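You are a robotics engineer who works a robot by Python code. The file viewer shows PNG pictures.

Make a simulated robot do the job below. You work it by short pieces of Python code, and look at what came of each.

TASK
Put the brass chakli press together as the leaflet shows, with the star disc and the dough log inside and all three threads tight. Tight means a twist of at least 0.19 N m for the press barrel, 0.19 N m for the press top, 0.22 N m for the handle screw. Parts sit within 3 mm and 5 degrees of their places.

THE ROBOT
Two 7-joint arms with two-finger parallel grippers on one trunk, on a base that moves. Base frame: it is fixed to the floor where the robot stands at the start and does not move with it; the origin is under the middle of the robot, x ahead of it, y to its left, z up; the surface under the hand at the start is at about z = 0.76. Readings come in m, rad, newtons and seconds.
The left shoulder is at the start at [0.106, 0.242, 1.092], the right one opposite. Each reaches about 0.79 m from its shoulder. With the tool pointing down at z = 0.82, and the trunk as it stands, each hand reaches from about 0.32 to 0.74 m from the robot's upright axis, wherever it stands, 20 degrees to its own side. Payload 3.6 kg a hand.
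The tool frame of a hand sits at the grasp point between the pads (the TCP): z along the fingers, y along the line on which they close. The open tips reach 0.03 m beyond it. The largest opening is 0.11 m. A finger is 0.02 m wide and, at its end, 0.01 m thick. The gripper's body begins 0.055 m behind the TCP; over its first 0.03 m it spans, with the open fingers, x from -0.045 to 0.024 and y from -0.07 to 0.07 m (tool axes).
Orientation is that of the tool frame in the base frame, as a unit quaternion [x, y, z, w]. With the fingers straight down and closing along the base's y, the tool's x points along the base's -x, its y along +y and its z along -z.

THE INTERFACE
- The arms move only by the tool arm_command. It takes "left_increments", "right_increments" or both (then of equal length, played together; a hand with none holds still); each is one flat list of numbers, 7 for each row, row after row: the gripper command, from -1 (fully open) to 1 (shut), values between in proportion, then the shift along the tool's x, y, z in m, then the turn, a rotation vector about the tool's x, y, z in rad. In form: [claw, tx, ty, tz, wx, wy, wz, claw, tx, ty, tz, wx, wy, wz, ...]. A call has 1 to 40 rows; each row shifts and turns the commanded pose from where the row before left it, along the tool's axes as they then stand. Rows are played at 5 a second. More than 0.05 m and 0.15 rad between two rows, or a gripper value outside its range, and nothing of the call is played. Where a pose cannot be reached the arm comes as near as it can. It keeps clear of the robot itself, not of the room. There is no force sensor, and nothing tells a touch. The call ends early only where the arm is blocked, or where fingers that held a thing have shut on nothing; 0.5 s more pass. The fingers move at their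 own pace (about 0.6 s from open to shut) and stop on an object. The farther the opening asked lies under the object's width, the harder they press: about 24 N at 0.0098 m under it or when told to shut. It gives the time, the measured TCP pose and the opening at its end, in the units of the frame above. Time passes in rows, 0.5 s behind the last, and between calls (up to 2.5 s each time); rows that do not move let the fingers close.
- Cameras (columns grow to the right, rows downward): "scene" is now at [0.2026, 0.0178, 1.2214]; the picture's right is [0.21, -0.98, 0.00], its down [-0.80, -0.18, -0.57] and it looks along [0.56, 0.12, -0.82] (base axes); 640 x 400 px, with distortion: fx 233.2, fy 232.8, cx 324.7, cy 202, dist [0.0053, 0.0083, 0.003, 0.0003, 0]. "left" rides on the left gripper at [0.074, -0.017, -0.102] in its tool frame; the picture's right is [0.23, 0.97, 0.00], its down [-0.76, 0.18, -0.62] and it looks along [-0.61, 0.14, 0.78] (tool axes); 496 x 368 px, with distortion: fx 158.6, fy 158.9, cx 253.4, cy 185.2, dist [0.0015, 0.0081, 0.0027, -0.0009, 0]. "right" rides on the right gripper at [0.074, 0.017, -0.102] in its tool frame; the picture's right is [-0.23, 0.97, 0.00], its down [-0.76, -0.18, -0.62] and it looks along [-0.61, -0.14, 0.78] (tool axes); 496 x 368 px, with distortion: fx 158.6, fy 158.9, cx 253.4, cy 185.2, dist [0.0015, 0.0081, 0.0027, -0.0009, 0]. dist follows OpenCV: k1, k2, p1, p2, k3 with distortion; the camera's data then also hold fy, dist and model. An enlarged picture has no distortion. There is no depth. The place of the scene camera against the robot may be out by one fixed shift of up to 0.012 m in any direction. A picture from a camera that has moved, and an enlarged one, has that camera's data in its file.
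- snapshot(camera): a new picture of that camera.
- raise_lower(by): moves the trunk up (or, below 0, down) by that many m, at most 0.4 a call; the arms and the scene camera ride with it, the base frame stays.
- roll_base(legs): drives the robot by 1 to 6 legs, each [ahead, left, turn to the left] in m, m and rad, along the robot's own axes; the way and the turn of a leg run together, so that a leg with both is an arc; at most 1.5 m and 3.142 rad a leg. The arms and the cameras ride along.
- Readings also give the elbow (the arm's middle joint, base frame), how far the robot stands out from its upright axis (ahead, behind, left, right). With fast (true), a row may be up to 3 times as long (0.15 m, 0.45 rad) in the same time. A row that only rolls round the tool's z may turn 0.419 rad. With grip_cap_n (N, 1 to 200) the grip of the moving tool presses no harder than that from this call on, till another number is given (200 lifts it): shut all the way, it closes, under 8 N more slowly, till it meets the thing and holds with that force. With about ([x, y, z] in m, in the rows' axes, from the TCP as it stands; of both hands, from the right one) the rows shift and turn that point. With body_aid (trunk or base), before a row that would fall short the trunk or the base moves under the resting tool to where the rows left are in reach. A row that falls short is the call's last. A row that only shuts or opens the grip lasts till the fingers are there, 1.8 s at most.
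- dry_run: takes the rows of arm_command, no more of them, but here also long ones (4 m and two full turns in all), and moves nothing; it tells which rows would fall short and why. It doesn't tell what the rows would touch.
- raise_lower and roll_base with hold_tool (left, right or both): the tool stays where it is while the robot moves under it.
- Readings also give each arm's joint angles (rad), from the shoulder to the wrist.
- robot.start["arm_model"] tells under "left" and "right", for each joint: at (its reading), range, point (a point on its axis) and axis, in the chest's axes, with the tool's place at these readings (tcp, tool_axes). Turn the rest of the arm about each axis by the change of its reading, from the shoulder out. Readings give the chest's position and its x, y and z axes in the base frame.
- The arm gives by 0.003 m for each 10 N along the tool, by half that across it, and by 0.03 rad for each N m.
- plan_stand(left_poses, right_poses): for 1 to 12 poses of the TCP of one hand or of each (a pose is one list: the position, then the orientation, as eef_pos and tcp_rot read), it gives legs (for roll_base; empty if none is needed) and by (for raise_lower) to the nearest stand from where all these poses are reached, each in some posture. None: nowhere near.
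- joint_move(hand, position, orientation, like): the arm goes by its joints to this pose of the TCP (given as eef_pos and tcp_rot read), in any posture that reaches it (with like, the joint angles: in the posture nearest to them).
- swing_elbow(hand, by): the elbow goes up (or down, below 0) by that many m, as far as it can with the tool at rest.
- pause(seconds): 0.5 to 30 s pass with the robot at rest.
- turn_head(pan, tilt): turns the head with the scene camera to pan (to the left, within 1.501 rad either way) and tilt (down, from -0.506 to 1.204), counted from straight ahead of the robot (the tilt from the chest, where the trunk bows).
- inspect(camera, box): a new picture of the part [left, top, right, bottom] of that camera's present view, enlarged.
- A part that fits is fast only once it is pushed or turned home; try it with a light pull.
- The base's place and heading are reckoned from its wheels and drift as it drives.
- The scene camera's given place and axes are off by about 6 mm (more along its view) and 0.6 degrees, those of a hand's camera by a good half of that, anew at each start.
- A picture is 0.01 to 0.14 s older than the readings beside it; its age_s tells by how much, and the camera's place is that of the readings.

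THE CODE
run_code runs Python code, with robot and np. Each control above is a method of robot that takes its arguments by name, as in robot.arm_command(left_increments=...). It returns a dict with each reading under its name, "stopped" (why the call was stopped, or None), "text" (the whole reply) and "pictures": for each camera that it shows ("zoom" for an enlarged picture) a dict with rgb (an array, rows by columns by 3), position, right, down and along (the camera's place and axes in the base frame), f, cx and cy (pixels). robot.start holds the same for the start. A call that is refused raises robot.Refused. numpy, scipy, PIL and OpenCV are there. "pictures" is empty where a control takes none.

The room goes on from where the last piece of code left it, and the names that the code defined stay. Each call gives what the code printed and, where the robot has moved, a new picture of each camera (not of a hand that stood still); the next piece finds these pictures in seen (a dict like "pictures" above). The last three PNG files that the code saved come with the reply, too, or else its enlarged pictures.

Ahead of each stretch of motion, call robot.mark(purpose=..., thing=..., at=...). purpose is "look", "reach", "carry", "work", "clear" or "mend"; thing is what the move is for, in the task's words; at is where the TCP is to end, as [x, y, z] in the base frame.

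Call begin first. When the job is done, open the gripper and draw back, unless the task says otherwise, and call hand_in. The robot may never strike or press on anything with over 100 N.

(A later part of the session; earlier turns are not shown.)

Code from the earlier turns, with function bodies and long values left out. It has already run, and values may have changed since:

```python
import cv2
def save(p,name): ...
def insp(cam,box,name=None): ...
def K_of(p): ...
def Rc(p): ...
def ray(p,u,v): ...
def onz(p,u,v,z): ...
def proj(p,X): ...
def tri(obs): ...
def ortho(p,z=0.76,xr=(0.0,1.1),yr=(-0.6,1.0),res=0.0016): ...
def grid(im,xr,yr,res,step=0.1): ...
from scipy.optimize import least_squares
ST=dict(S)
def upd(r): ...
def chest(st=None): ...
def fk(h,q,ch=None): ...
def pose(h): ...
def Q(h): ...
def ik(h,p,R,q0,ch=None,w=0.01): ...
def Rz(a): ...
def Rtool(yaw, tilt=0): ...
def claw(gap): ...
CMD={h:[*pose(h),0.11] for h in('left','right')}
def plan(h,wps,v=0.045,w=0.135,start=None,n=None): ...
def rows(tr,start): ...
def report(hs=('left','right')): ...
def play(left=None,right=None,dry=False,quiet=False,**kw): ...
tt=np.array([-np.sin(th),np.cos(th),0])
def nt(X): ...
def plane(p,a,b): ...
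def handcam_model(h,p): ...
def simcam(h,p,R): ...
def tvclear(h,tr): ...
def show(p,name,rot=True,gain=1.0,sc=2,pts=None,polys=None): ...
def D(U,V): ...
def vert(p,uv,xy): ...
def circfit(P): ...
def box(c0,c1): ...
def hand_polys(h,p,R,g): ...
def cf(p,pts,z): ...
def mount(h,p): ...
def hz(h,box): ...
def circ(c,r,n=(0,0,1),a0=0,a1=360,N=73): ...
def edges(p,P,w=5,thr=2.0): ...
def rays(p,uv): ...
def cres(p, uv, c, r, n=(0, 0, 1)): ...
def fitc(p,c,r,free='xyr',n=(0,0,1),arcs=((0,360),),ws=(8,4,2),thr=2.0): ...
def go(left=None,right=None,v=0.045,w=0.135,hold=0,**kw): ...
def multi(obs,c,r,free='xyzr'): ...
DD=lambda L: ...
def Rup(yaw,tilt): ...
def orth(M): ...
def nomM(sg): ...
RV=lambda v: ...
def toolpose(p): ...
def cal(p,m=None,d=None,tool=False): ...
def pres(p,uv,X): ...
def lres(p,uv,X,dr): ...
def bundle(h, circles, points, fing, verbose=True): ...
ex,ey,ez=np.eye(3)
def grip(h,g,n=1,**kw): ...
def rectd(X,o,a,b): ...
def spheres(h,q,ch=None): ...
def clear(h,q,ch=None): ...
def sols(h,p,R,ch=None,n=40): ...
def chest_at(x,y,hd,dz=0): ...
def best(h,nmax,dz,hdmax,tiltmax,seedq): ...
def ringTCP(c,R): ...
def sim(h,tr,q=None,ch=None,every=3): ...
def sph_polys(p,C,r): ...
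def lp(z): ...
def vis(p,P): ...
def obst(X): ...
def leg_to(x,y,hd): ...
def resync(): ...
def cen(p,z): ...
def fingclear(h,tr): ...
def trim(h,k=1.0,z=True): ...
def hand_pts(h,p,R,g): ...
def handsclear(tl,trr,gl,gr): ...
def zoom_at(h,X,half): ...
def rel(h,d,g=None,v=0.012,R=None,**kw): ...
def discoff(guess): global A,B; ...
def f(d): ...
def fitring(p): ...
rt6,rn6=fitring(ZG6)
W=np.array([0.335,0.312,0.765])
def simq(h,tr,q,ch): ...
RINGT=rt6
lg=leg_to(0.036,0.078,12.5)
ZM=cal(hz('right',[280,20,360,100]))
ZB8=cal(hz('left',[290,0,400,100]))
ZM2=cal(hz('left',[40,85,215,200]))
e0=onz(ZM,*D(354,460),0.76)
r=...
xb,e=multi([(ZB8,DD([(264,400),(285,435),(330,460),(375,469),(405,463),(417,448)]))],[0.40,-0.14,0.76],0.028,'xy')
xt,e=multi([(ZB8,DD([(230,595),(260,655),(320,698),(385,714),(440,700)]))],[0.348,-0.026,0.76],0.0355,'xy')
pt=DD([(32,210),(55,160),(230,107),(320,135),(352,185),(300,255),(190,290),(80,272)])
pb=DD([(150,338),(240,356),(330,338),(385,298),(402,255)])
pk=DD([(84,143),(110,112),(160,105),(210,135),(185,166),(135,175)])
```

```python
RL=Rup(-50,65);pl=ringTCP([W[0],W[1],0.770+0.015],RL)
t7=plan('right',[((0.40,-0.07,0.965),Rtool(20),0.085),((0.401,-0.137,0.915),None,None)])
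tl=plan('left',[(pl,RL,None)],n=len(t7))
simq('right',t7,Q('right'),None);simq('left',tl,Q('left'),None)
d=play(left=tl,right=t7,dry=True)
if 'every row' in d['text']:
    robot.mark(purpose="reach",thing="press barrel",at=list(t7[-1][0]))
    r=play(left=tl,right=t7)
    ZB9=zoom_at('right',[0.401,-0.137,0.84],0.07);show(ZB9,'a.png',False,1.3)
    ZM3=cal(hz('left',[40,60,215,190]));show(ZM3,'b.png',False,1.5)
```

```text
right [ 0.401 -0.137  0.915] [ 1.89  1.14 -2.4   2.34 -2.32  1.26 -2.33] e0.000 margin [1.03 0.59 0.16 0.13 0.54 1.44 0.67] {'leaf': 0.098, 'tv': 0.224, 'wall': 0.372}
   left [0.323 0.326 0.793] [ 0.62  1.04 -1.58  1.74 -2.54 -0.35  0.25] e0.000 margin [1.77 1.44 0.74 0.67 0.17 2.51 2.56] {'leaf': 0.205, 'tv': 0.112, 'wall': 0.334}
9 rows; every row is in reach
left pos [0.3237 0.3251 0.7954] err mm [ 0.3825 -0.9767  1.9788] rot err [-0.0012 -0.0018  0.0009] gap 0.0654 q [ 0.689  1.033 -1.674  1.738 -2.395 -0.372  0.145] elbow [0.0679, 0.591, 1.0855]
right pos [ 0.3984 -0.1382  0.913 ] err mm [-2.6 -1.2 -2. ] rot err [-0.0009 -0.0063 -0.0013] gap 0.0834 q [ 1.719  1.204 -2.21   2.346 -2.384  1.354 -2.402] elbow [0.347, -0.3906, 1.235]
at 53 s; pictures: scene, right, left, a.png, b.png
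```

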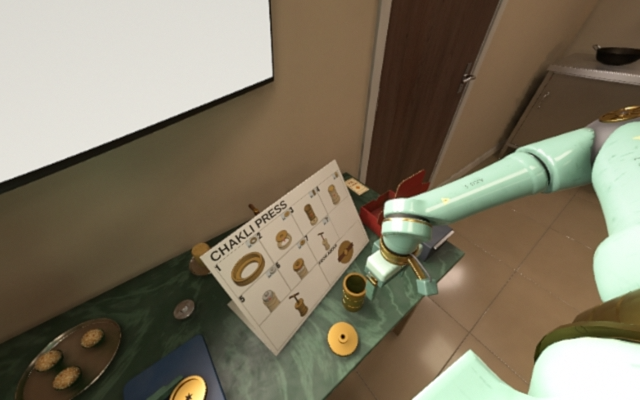

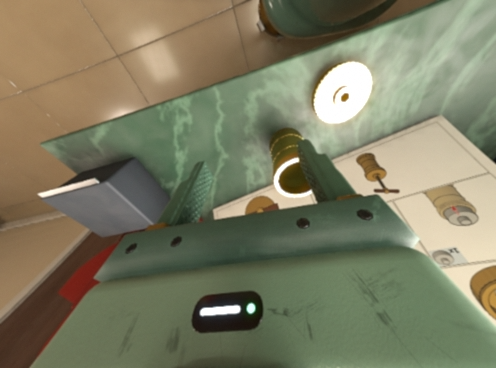

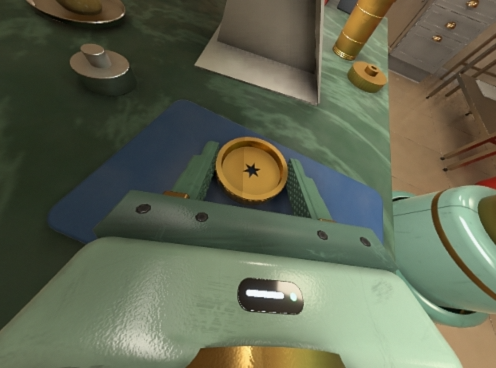

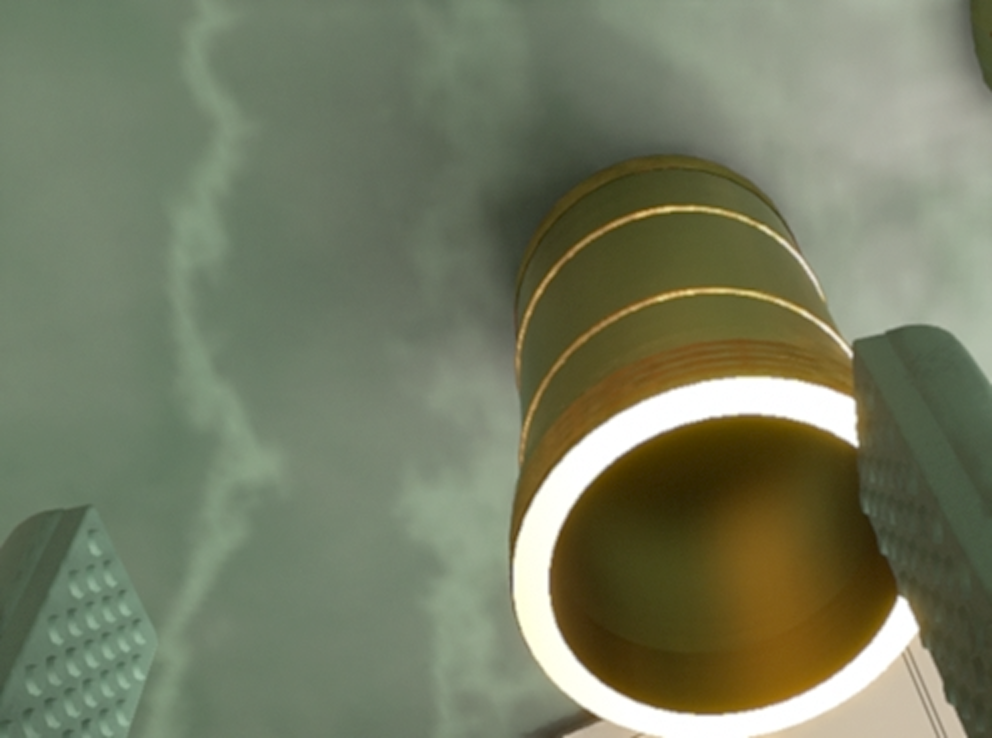

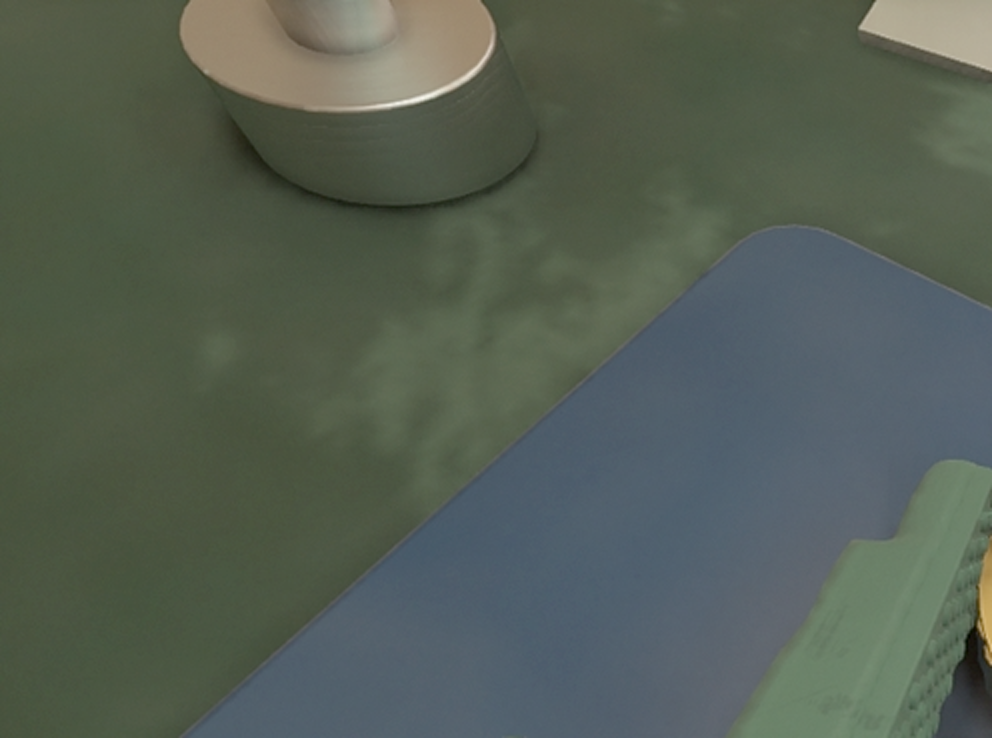

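```python
R9=seen['right']
ZB9=cal(hz('right',[245,122,345,200]))
b0=onz(R9,296,177,0.858)
bi_=fitc(ZB9,b0,0.0248,'xyr',ws=(14,6,3,2),arcs=((170,400),));bo_=fitc(ZB9,bi_['c'],0.03,'xyr',ws=(4,2),arcs=((170,380),));print(bi_['txt'],bo_['txt'],sep='\n')
bb_=fitc(ZB9,[*bi_['c'][:2],0.76],0.028,'xy',ws=(8,4,2),arcs=((150,280),));print(bb_['txt'])
show(ZB9,'a.png',False,1.3,polys=[circ(k['c'],k['r']) for k in(bi_,bo_,bb_)])
for z in(0.76,0.765,0.77):
    print(z,[nt(onz(ZM2,*D(*u),z))[0].round(4) for u in[(625,349),(480,543),(340,735)]],[nt(onz(ZM3,*D(*u),z))[0].round(4) for u in[(730,250),(460,490),(186,735)]])
print(nt(multi([(ZM2,pb)],[0.525,0.35,0.76],0.024,'xy')[0][:3]),nt(multi([(ZM3,DD([(275,172),(330,197),(395,206),(480,192),(525,163),(538,135)]))],[0.525,0.35,0.76],0.024,'xy')[0][:3]))
print(obst(np.array([*bi_['c'][:2],0.86])),obst(np.array([*bi_['c'][:2],0.76])))
ZT9=cal(hz('right',[298,55,392,128]));show(ZT9,'b.png',False,1.0)
```

```text
c [ 0.4306 -0.0804  0.858 ] r 0.02690 inl 31/32 rms 0.128
c [ 0.4306 -0.079   0.858 ] r 0.03078 inl 25/26 rms 0.140
c [ 0.4323 -0.0781  0.76  ] r 0.02800 inl 37/41 rms 0.152
0.76 [np.float64(0.5483), np.float64(0.5495), np.float64(0.55)] [np.float64(0.5511), np.float64(0.5522), np.float64(0.5529)]
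0.765 [np.float64(0.5449), np.float64(0.5461), np.float64(0.5465)] [np.float64(0.5467), np.float64(0.5478), np.float64(0.5485)]
0.77 [np.float64(0.5415), np.float64(0.5426), np.float64(0.5431)] [np.float64(0.5424), np.float64(0.5434), np.float64(0.544)]
[0.6198 0.1088 0.76  ] [0.6199 0.1086 0.76  ]
{'leaf': array([0.111]), 'tv': array([0.5231]), 'wall': array([0.4581])} {'leaf': array([0.071]), 'tv': array([0.593]), 'wall': array([0.4581])}
at 53 s; pictures: a.png, b.png
```

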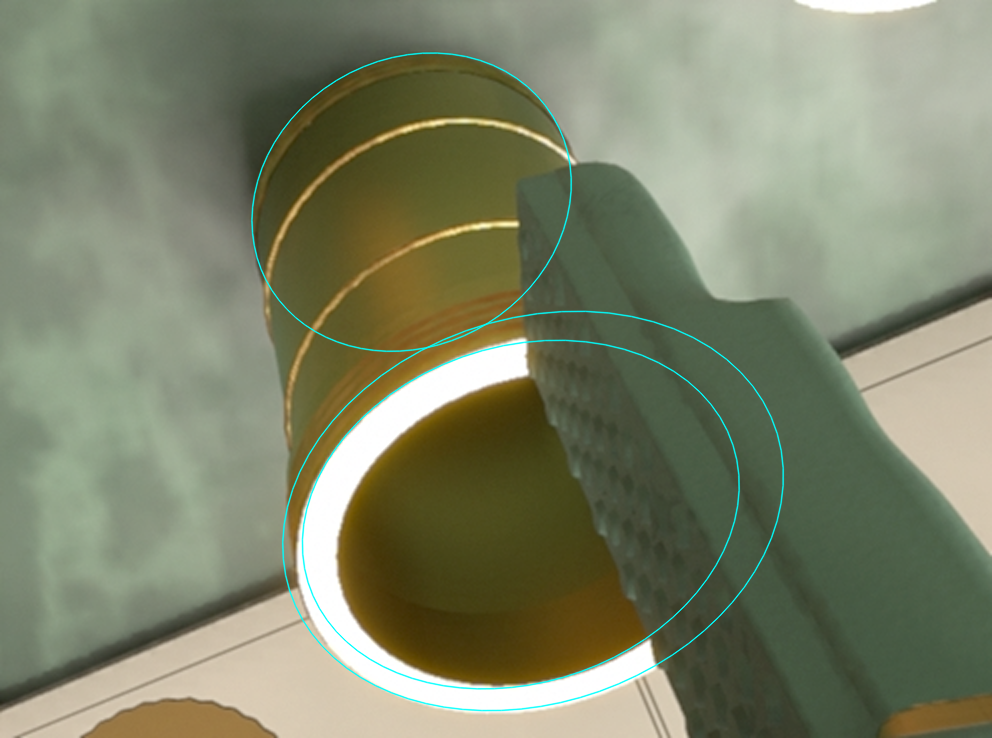

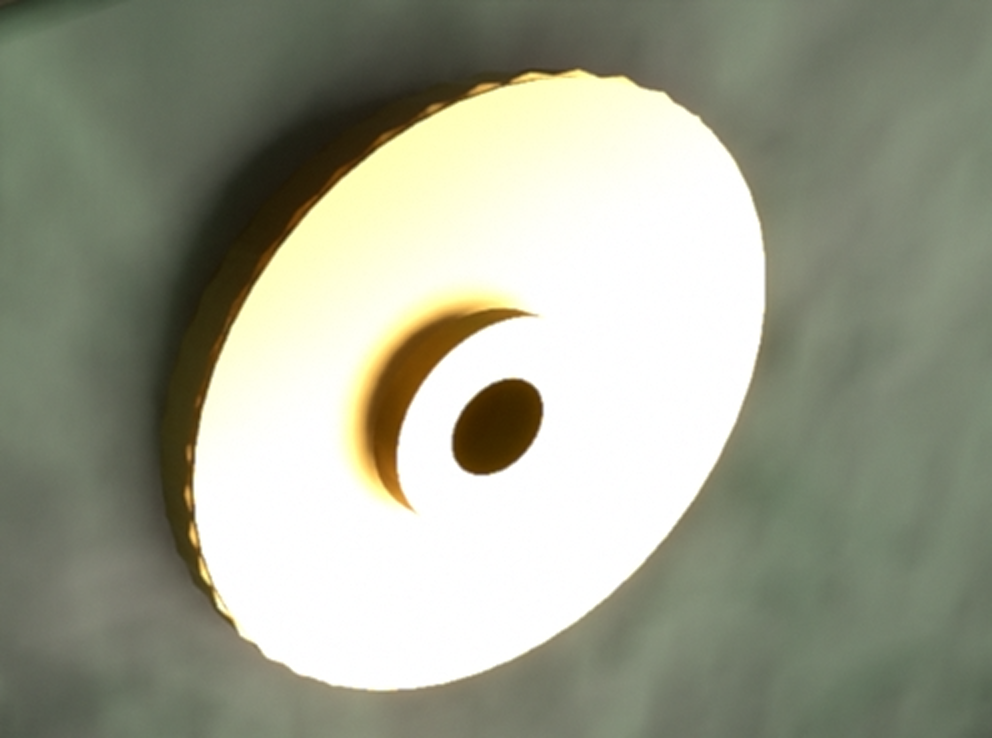

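```python
ZG7=hz('left',[195,126,310,211]);rt7,rn7=fitring(ZG7);a,R=toolpose(ZG7);print('ring top',a+R@rt7,R@rn7)
ui=DD([(337,555),(370,470),(450,405),(520,379),(370,635),(440,675),(500,685),(580,675),(640,645)]);uo=DD([(297,570),(330,462),(420,378),(520,339),(330,650),(410,700),(490,712),(580,700),(645,672)])
for z in(0.856,0.858,0.86): print(multi([(ZB9,ui)],[0.43,-0.08,z],0.025,'xyr'),multi([(ZB9,uo)],[0.43,-0.08,z],0.03,'xyr'))
print(multi([(ZB9,DD([(252,220),(275,150),(330,88),(430,53),(510,75),(550,115)]))],[0.43,-0.08,0.76],0.028,'xyr'))
xb,_=multi([(ZB9,ui)],[0.43,-0.08,0.858],0.025,'xyr')
tp_=fitc(ZT9,[*cf(ZT9,[(195,490),(380,690),(600,610),(765,270),(590,75),(350,170)],0.775)[0],0.775],0.0348,ws=(5,2));th_=fitc(ZT9,onz(ZT9,*D(498,426),0.785),0.0055,ws=(5,2));print(tp_['txt'],th_['txt'])
pb_=np.array([xb[0],xb[1],0.90])
robot.mark(purpose="reach",thing="press barrel",at=list(pb_))
CMD['right'][0]=CMD['right'][0]+[-0.002,-0.001,-0.0015]
r=go(right=[(pb_+[-0.003,-0.006,0.01],None,None),(pb_,None,0.082)],v=0.03)
ZB10=cal(zoom_at('right',[xb[0],xb[1],0.845],0.06));show(ZB10,'a.png',False,1.3,polys=[circ(xb[:3],0.025),circ(xb[:3],0.03),circ([*xb[:2],0.76],0.028)])
```

```text
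ring [ 0.1826  0.099  20.1862] [-0.4509  0.0577] 200 206
ring top [0.3343 0.3107 0.7867] [0.004  0.0003 1.    ]
(array([ 0.4336, -0.077 ,  0.856 ,  0.0247]), np.float64(0.15855720925293146)) (array([ 0.4337, -0.0773,  0.856 ,  0.0298]), np.float64(0.15917784340331026))
(array([ 0.4322, -0.0778,  0.858 ,  0.0244]), np.float64(0.15649532596042642)) (array([ 0.4323, -0.0782,  0.858 ,  0.0294]), np.float64(0.15710389951252918))
(array([ 0.4309, -0.0787,  0.86  ,  0.0241]), np.float64(0.1544336836532062)) (array([ 0.4309, -0.0791,  0.86  ,  0.029 ]), np.float64(0.15503031503475984))
(array([ 0.4326, -0.0778,  0.76  ,  0.0279]), np.float64(0.23789750645560528))
c [ 0.3516 -0.0255  0.775 ] r 0.03470 inl 113/113 rms 0.078 c [ 0.3513 -0.0266  0.785 ] r 0.00527 inl 120/120 rms 0.032
4 rows; every row is in reach
right pos [ 0.4332 -0.0784  0.9   ] err mm [ 0.9519 -0.555   0.    ] rot err [-0.0016 -0.0023 -0.0013] gap 0.0834 q [ 1.648  0.949 -2.115  2.173 -2.302  1.33  -2.311] elbow [0.3994, -0.3319, 1.223]
at 54 s; pictures: scene, right, a.png
```

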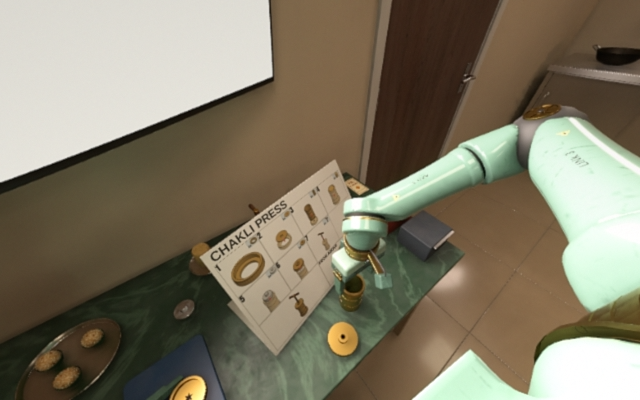

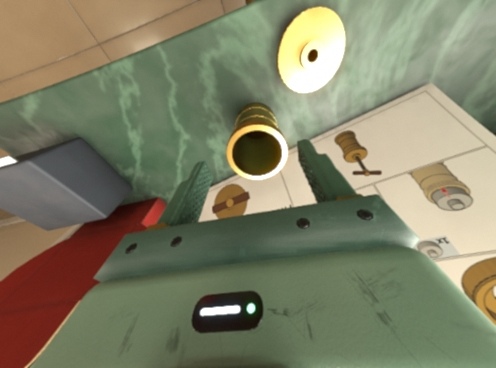

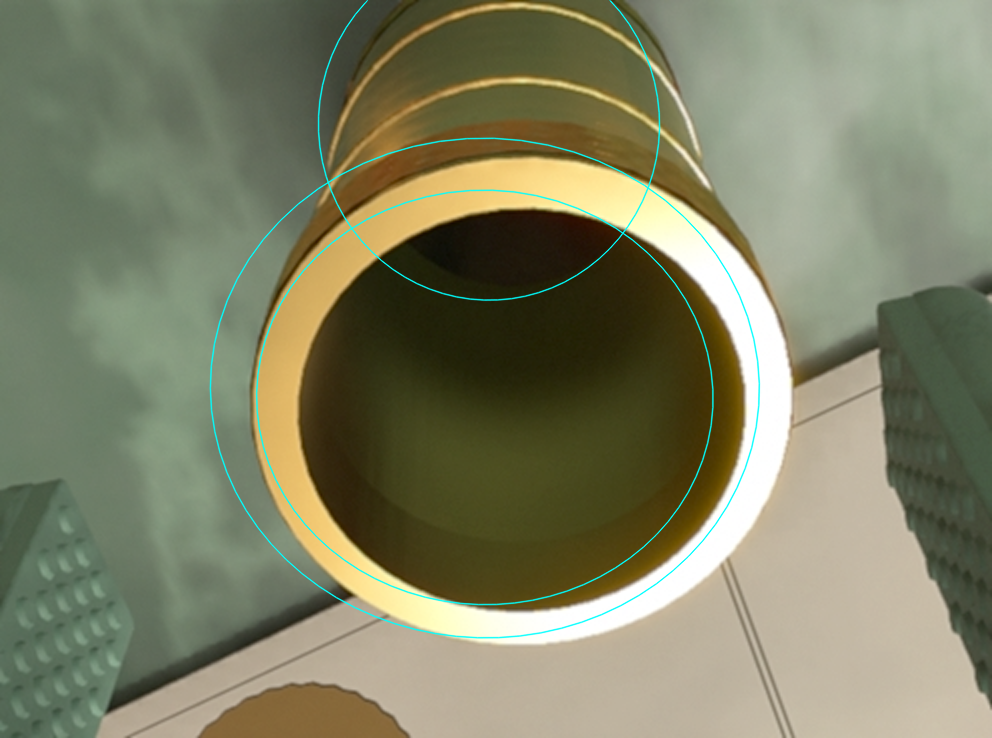

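```python
ZB11=cal(hz('right',[200,98,316,184]));ZT11=cal(hz('right',[262,5,372,97]))
x0,_=multi([(ZB10,DD([(299,415),(535,208),(745,405),(525,611)]))],xb[:3],0.025,'xyr');print(x0)
bi_=fitc(ZB11,x0[:3],x0[3],'xyr',ws=(5,2));bo_=fitc(ZB11,bi_['c'],0.0294,'xyr',ws=(3,2),arcs=((-70,110),));bb_=fitc(ZB11,[*bi_['c'][:2],0.76],0.028,'xy',ws=(4,2),arcs=((150,260),))
print(bi_['txt'],bo_['txt'],bb_['txt'],sep='\n')
tp2=fitc(ZT11,tp_['c'],0.0347,ws=(14,6,2));print(tp2['txt']);print(toolpose(ZB11)[0],toolpose(ZB9)[0],ZB9['tp'])
show(ZB11,'a.png',False,1.3,polys=[circ(k['c'],k['r']) for k in(bi_,bo_,bb_)])
```

```text
[ 0.4332 -0.0736  0.858   0.0246]
c [ 0.4332 -0.0737  0.858 ] r 0.02457 inl 120/120 rms 0.036
c [ 0.4332 -0.0736  0.858 ] r 0.02961 inl 60/60 rms 0.039
c [ 0.4332 -0.0738  0.76  ] r 0.02800 inl 32/32 rms 0.059
c [ 0.3506 -0.0248  0.775 ] r 0.03479 inl 104/108 rms 0.090
[ 0.4331 -0.0785  0.8997] [ 0.3996 -0.1379  0.9125] [ 0.3984 -0.1382  0.913 ]
at 54 s; pictures: a.png
```

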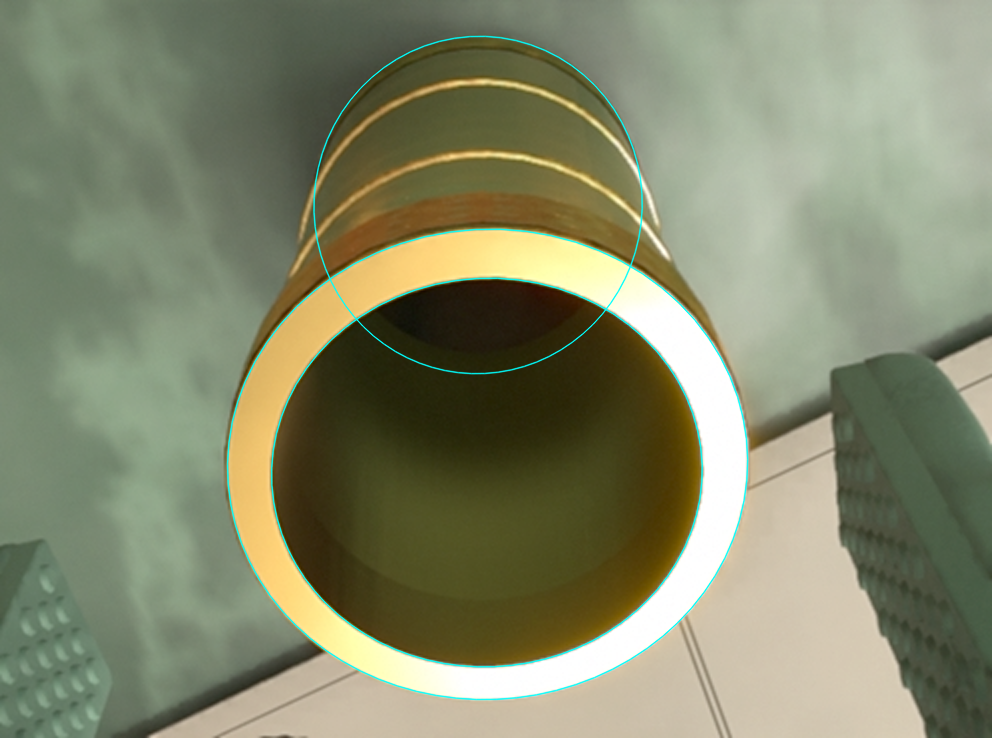

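```python
e=toolpose(ZB11)[0]-CMD['right'][0];print(e)
pg=np.array([0.4332,-0.0737,0.871])-e*0.5
robot.mark(purpose="reach",thing="press barrel",at=list(pg))
t=plan('right',[(pg+[0,0,0.016],None,None),(pg,None,0.078)],v=0.02)
r=play(right=t+[t[-1],(pg,t[-1][1],0.0)],grip_cap_n=200)
def barrel_in_hand(name='a.png',guess=None):
    p=hz('right',[185,92,325,196]);c=cal(p,tool=True)
    g=np.array([0,0,0.013]) if guess is None else guess
    i_=fitc(c,g,0.02457,'xyz',ws=(10,5,2));o_=fitc(c,i_['c'],0.02961,'xyz',ws=(3,2),arcs=((-60,60),(120,240)));b_=fitc(c,i_['c']+[0,0,0.098],0.028,'xy',ws=(4,2),arcs=((-50,70),))
    print(i_['txt'],o_['txt'],b_['txt'],sep='\n');show(c,name,False,1.3,polys=[circ(k['c'],k['r']) for k in(i_,o_,b_)]);return i_['c'],b_['c'],p
BT,BB,_=barrel_in_hand()
```

```text
[ 0.0009 -0.0006 -0.0003]
right pos [ 0.4358 -0.0717  0.8719] err mm [3.0342 1.6767 0.7279] rot err [-0.002  -0.0003 -0.0013] gap 0.0596 q [ 1.573  0.901 -2.117  2.101 -2.33   1.274 -2.281] elbow [0.4091, -0.3234, 1.2073]
c [ 0.0026 -0.0002  0.0136] r 0.02457 inl 120/120 rms 0.047
c [ 0.0025 -0.0001  0.0137] r 0.02961 inl 74/74 rms 0.062
c [ 0.0028 -0.0001  0.1116] r 0.02800 inl 40/40 rms 0.086
at 56 s; pictures: scene, right, a.png
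```

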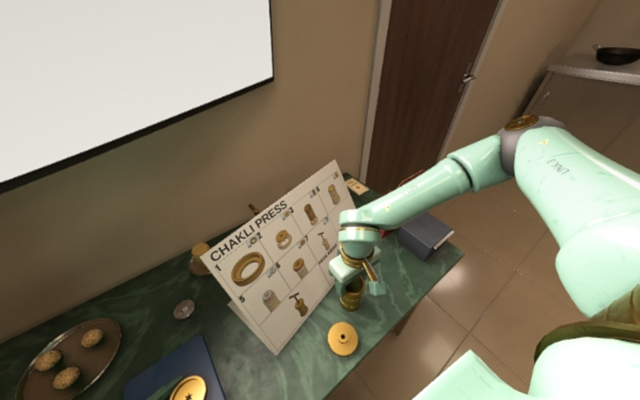

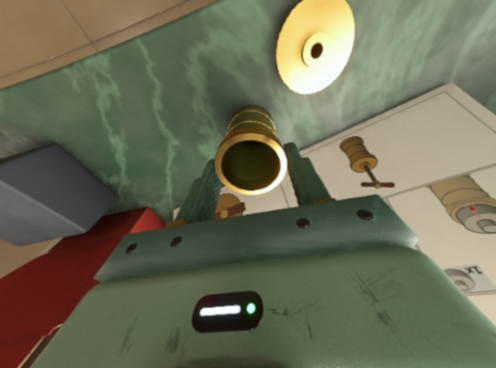

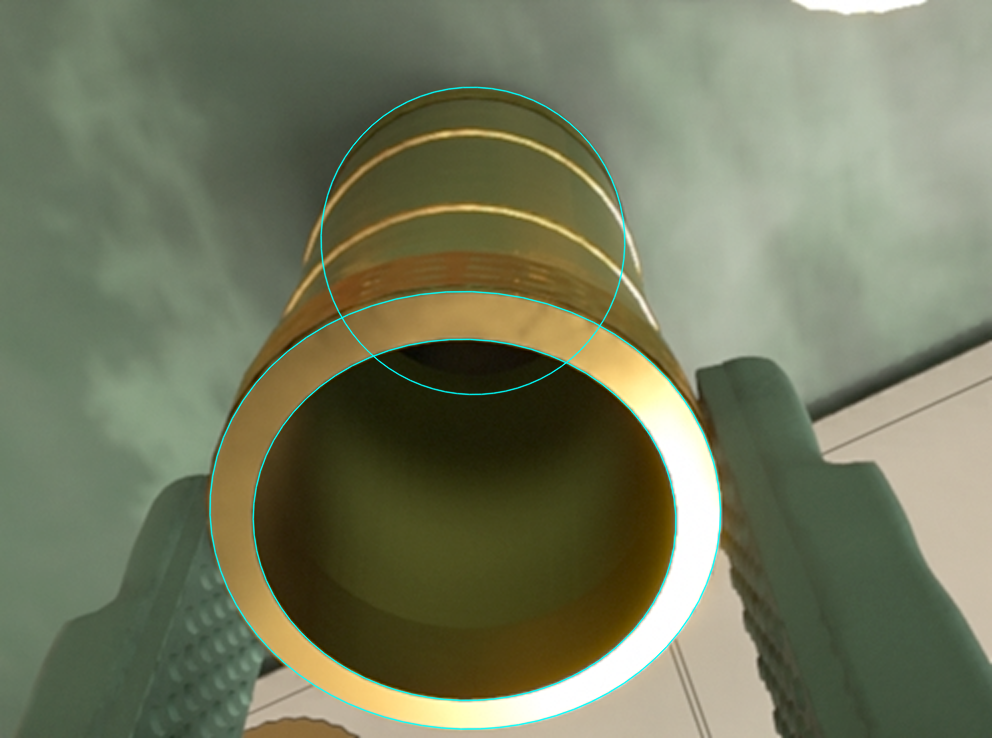

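```python
a,R=toolpose(ZG7);ringc=a+R@RINGT;RW=Rtool(58)
ph=ringc+[0.001,0.001,0.018]-RW@BB
t8=plan('right',[(pg+[-0.003,0.003,0.03],None,None),((0.40,-0.035,0.93),Rtool(26),None),((0.325,0.12,0.95),Rtool(42),None),(ph+[-0.001,-0.012,0.028],RW,None),(ph,None,None)],v=0.04)
simq('right',t8,Q('right'),None);print(handsclear([CMD['left']],t8[-6:],0.0655,0.06))
d=play(right=t8,dry=True)
if 'every row' in d['text']:
    robot.mark(purpose="carry",thing="press barrel",at=list(ph))
    upd(robot.turn_head(pan=0.35,tilt=0.98))
    r=play(right=t8)
    BT,BB,A=barrel_in_hand()
    B=cal(zoom_at('left',ringc+[0,0,0.012],0.06));a,R=toolpose(A)
    show(B,'b.png',False,1.3,polys=[circ(a+R@BB,0.028),circ(ringc,0.0284)])
```

```text
right [0.337 0.314 0.916] [ 1.53 -0.34 -1.9   1.26 -2.05  1.5  -2.72] e0.000 margin [1.28 0.06 0.46 0.2  0.55 1.32 0.28] {'leaf': 0.07, 'tv': 0.147, 'wall': 0.326}
[0.147, 0.12, 0.079, 0.047, 0.029, 0.021]
13 rows; every row is in reach
right pos [0.3373 0.316  0.9165] err mm [0.6286 1.7942 0.2715] rot err [-0.0008 -0.0027  0.0027] gap 0.0596 q [ 1.539 -0.342 -1.913  1.26  -2.032  1.487 -2.717] elbow [0.3927, 0.0431, 1.1983]
c [ 0.0028 -0.0001  0.0134] r 0.02457 inl 118/118 rms 0.052
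c [0.0036 0.0001 0.0125] r 0.02961 inl 74/74 rms 0.059
c [ 0.0028 -0.0001  0.1114] r 0.02800 inl 38/39 rms 0.081
at 61 s; pictures: scene, right, a.png, b.png
```

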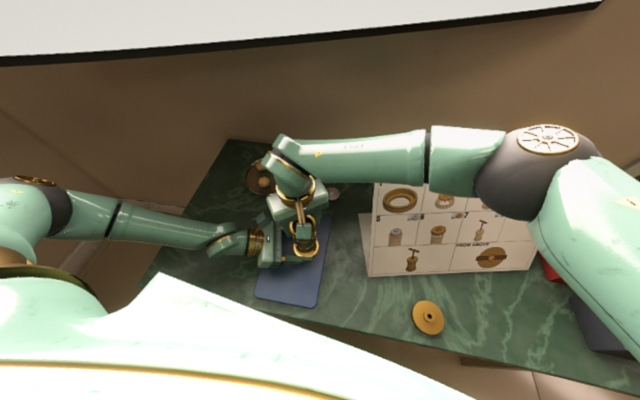

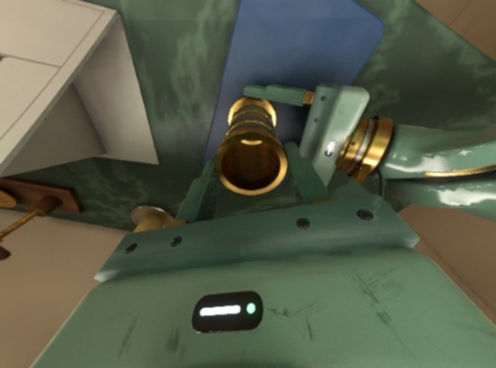

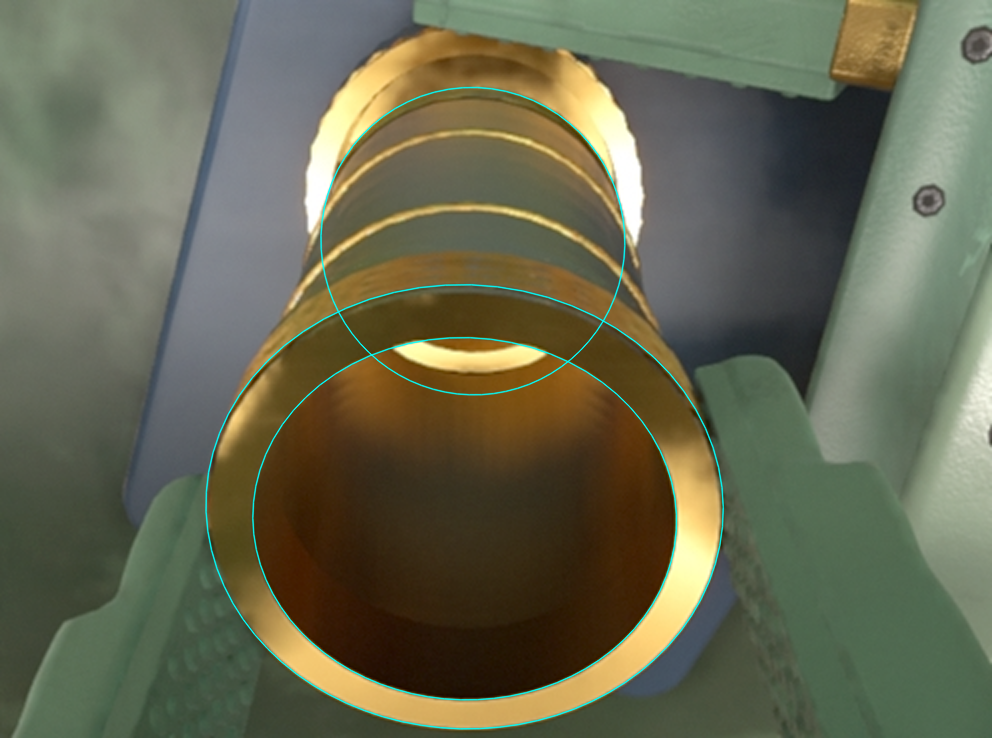

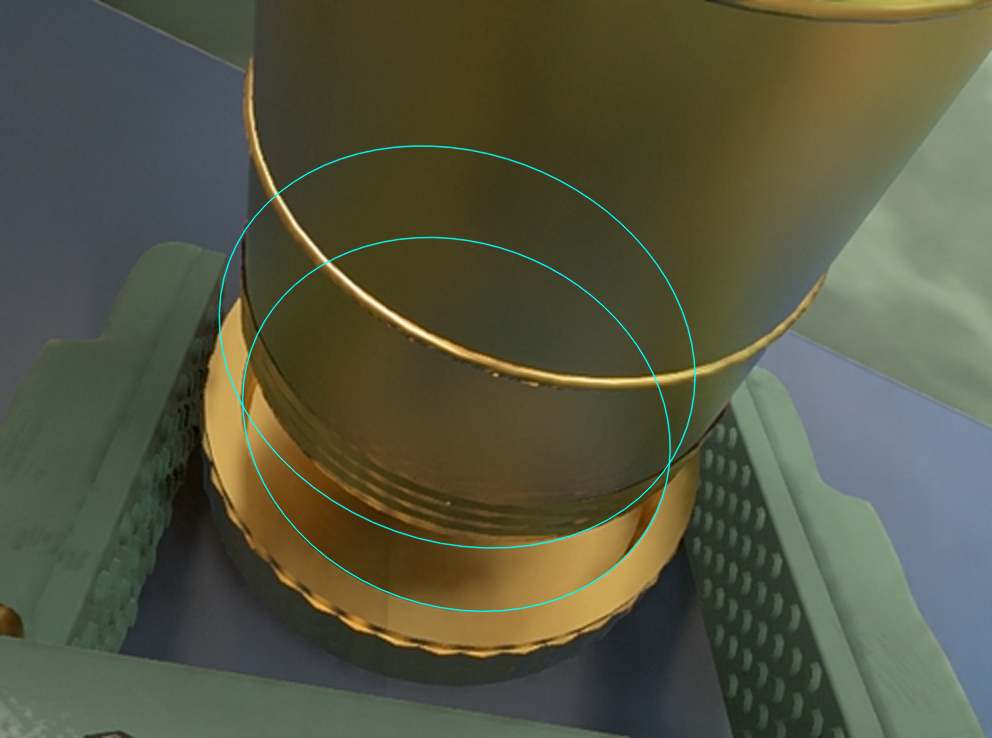

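```python
def leftref():
    p=cal(hz('left',[55,35,150,105]),tool=True);a,R=pose('left');X=R.T@(np.array([0.524,0.3486,0.778])-a)
    k=fitc(p,X,0.024,'xyz',n=R.T@ez,ws=(16,8,4,2));return k,p
k_a,p_a=leftref();print(k_a['txt']);Ra=cal(hz('right',[215,70,375,190]))
robot.mark(purpose="carry",thing="press base ring",at=list(CMD['left'][0]-[0,0,0.003]))
r=rel('left',[0,0,-0.003])
k_b,p_b=leftref();print(k_b['txt'],'hand moved',-pose('left')[1]@(k_b['c']-k_a['c'])*1000);Rb=cal(hz('right',[215,70,375,190]))
def flow(p,q,box):
    x0,y0,x1,y1=box;f=lambda p:cv2.cvtColor(p['rgb'],cv2.COLOR_RGB2GRAY)[y0:y1,x0:x1].astype(np.float32)
    return cv2.phaseCorrelate(f(p),f(q),cv2.createHanningWindow((x1-x0,y1-y0),cv2.CV_32F))
print(flow(p_a,p_b,(0,0,496,368)),p_a['f'],k_a['c'])
show(p_b,'a.png',False,1.4,polys=[circ(k_b['c'],0.024,k_b['n'])]);show(Rb,'b.png',False,1.4)
```

```text
c [ 0.0314 -0.1696  0.1081] r 0.02400 inl 98/98 rms 0.065
left pos [0.3235 0.3255 0.7951] err mm [ 0.1825 -0.5767  4.6788] rot err [-0.0112 -0.0112 -0.0026] gap 0.0654 q [ 0.688  1.028 -1.677  1.724 -2.395 -0.396  0.155] elbow [0.0707, 0.5906, 1.0872]
c [ 0.0309 -0.1692  0.1081] r 0.02400 inl 98/98 rms 0.079 hand moved [0.4299 0.0763 0.5107]
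((2.8226053009728673, 4.269667645349671), 0.8658303821614584) 836.0 [ 0.0314 -0.1696  0.1081]
at 61 s; pictures: scene, a.png, b.png
```

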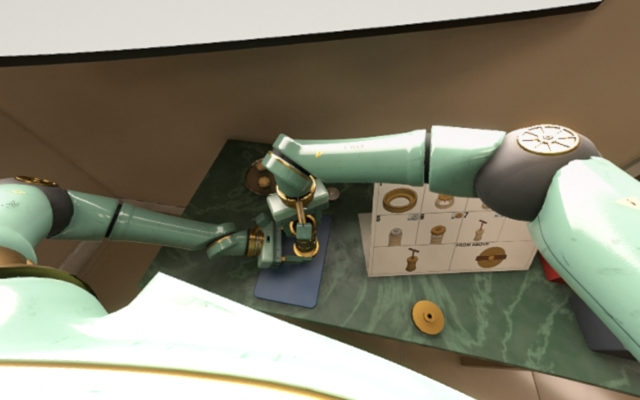

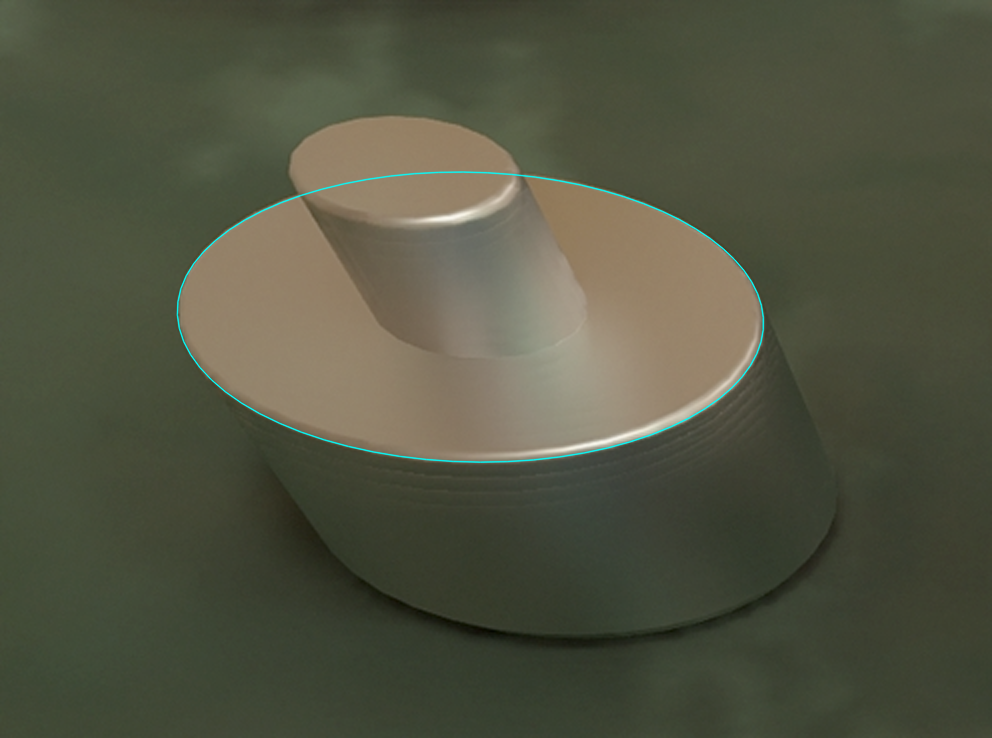

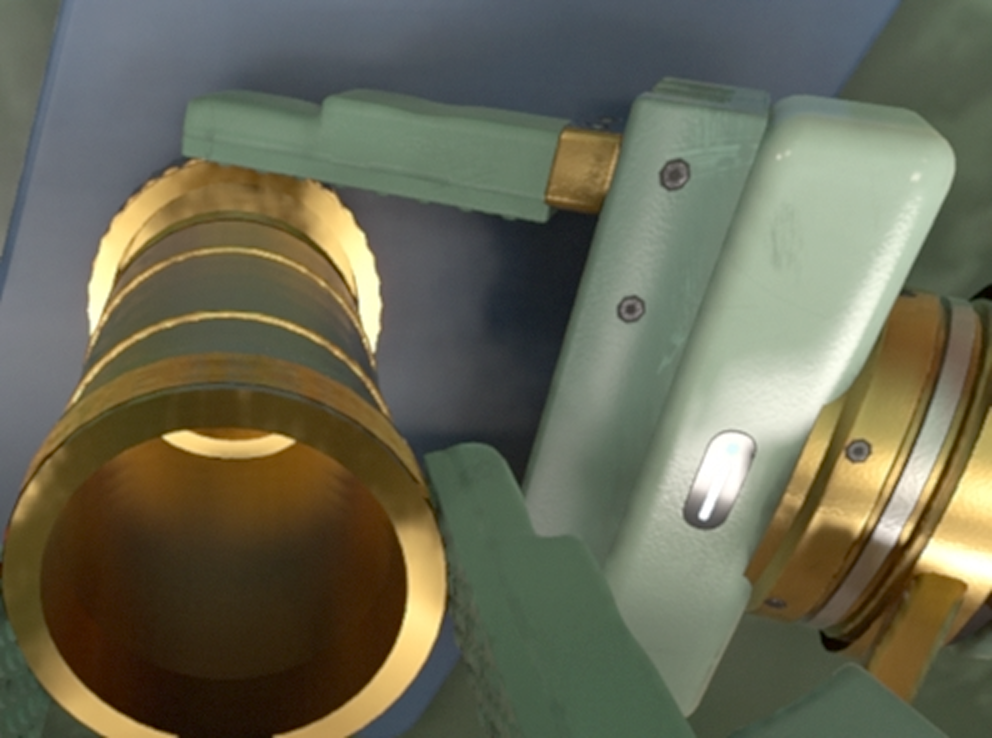

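```python
def barreloff(guess,show_=True):
    global A,B,RINGT
    p=hz('left',[195,118,310,203]);B=cal(p);a2,R2=toolpose(B);rc=a2+R2@RINGT
    A=cal(hz('right',[215,85,290,141]));a,R=toolpose(A);bc=a+R@BB;up=-R[:,2]
    ro=fitc(B,rc,0.03275,'xyz',ws=(4,2),arcs=((35,215),));ri=fitc(B,ro['c'],0.02842,'xy',ws=(3,2),arcs=((45,205),));rc2=ro['c']
    bb=fitc(B,rc2+guess+[0,0,0.0072],0.028,'xy',ws=(8,4,2),arcs=((50,70),(185,205)))
    print('ring',(rc2-rc)*1000,ro['txt'],(ri['c']-rc)*1000);return rc2,bc
rc2,bc=barreloff(np.array([0,0,0.02]))
show(B,'a.png',False,1.4,polys=[circ(rc2,0.03275)]);show(A,'b.png',False,1.4,polys=[circ(bc,0.028)])
```

```text
ring [-0.3224  0.2857 -0.4807] c [0.3344 0.3114 0.7866] r 0.03275 inl 34/35 rms 0.103 [ 0.1992 -0.3512 -0.4807]
at 61 s; pictures: a.png, b.png
```

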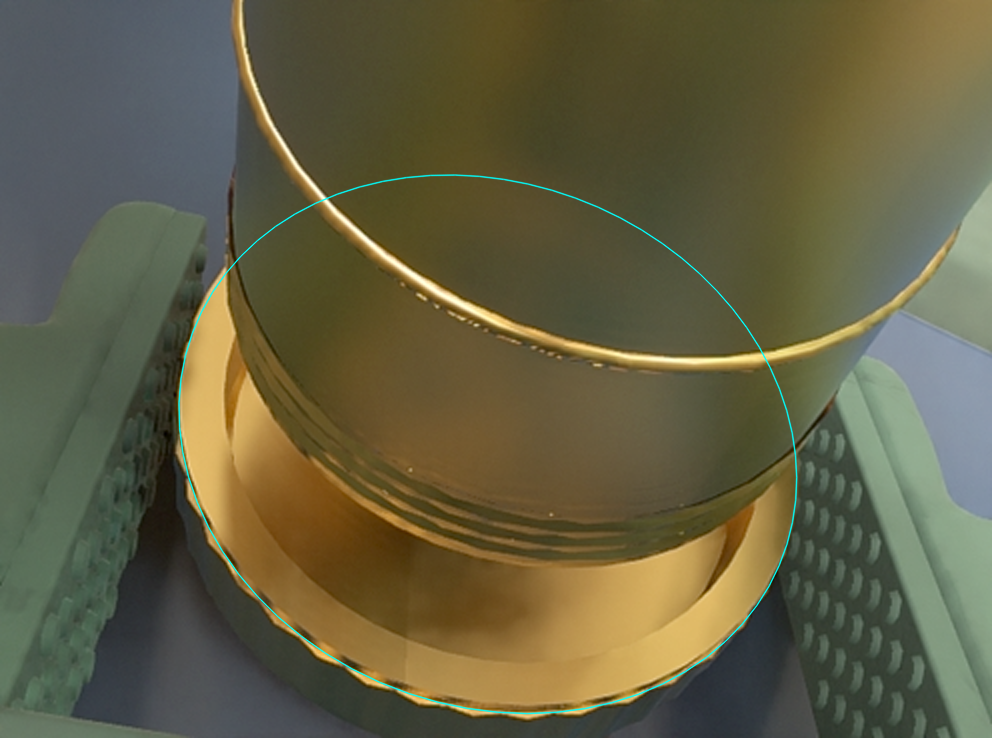

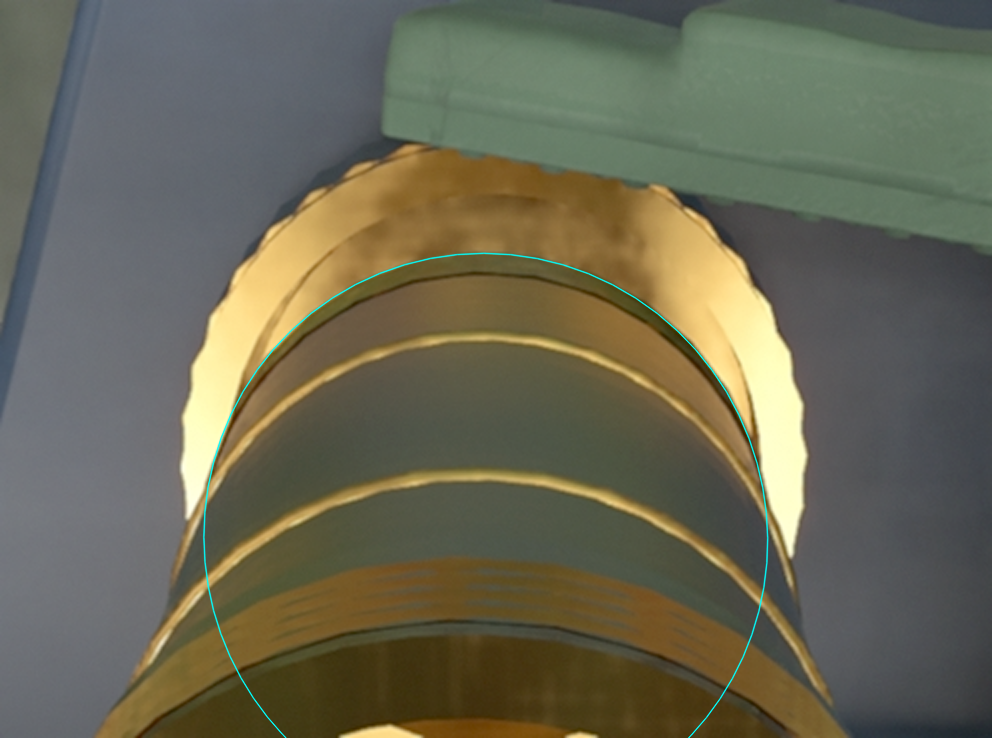

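```python
def joint(A,B,obsA,obsB,cA,cB,d0):
    # obs: (uv, moving?, dz, r); unknown: the fixed part's centre in each picture (z held) and the common offset
    def f(x):
        out=[]
        for p,obs,c in((A,obsA,np.r_[x[0:2],cA[2]-x[6]]),(B,obsB,np.r_[x[2:4],cB[2]])):
            for uv,mv,dz,r in obs: out.append(cres(p,uv,c+(x[4:7] if mv else 0)+np.array([0,0,dz]),r))
        return np.concatenate(out)*1000
    s=least_squares(f,np.r_[cA[:2],cB[:2],d0],x_scale=0.001);sd=np.sqrt(np.diag(np.linalg.inv(s.jac.T@s.jac)))*0.15
    print('offset mm',s.x[4:]*1000,'sd',sd[4:]*1000,'rms',np.sqrt((s.fun**2).mean()));return s.x[4:]
oB=[(DD([(245,368),(290,440),(360,505),(450,550),(570,567),(670,550),(760,502)]),1,0,0.028),(DD([(225,415),(245,495),(320,588),(430,645),(530,662),(640,642),(720,580),(752,510)]),0,0,0.02842)]
oA=[(DD([(250,378),(300,283),(380,218),(480,194),(560,201),(715,305),(750,390)]),0,0,0.02842),(DD([(250,382),(330,301),(410,264),(490,254),(580,269),(670,324),(735,405)]),1,0,0.028)]
OFF=joint(A,B,oA,oB,bc,rc2,[0,0,0.02]);print(bc-rc2)
dlt=np.array([0,0,0.004])-OFF
trr=plan('right',[(CMD['right'][0]+dlt,None,None)],v=0.012);tl=plan('left',[(CMD['left'][0]+[0,0,0.0025],None,None)],n=len(trr))
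robot.mark(purpose="carry",thing="press barrel",at=list(trr[-1][0]))
r=play(left=tl,right=trr)
rc2,bc=barreloff(np.array([0,0,0.004]))
show(B,'a.png',False,1.4);show(A,'b.png',False,1.4)
```

```text
offset mm [ 1.26    0.2168 18.3243] sd [0.1029 0.0965 0.2759] rms 0.20186344769631842
[0.002  0.0017 0.0175]
left pos [0.3236 0.3255 0.7951] err mm [ 0.2825 -0.5767  2.1788] rot err [-0.0083 -0.0076 -0.0043] gap 0.0654 q [ 0.689  1.028 -1.677  1.728 -2.395 -0.389  0.154] elbow [0.0707, 0.5906, 1.0872]
right pos [0.3359 0.314  0.9027] err mm [0.4886 0.011  0.7958] rot err [-0.0008 -0.0027  0.0027] gap 0.0596 q [ 1.511 -0.351 -1.932  1.236 -2.04   1.466 -2.716] elbow [0.3861, 0.0468, 1.19]
ring [-0.3366  0.3237 -0.4105] c [0.3342 0.3115 0.786 ] r 0.03275 inl 33/33 rms 0.112 [ 0.1832 -0.3378 -0.4105]
at 62 s; pictures: scene, right, a.png, b.png
```

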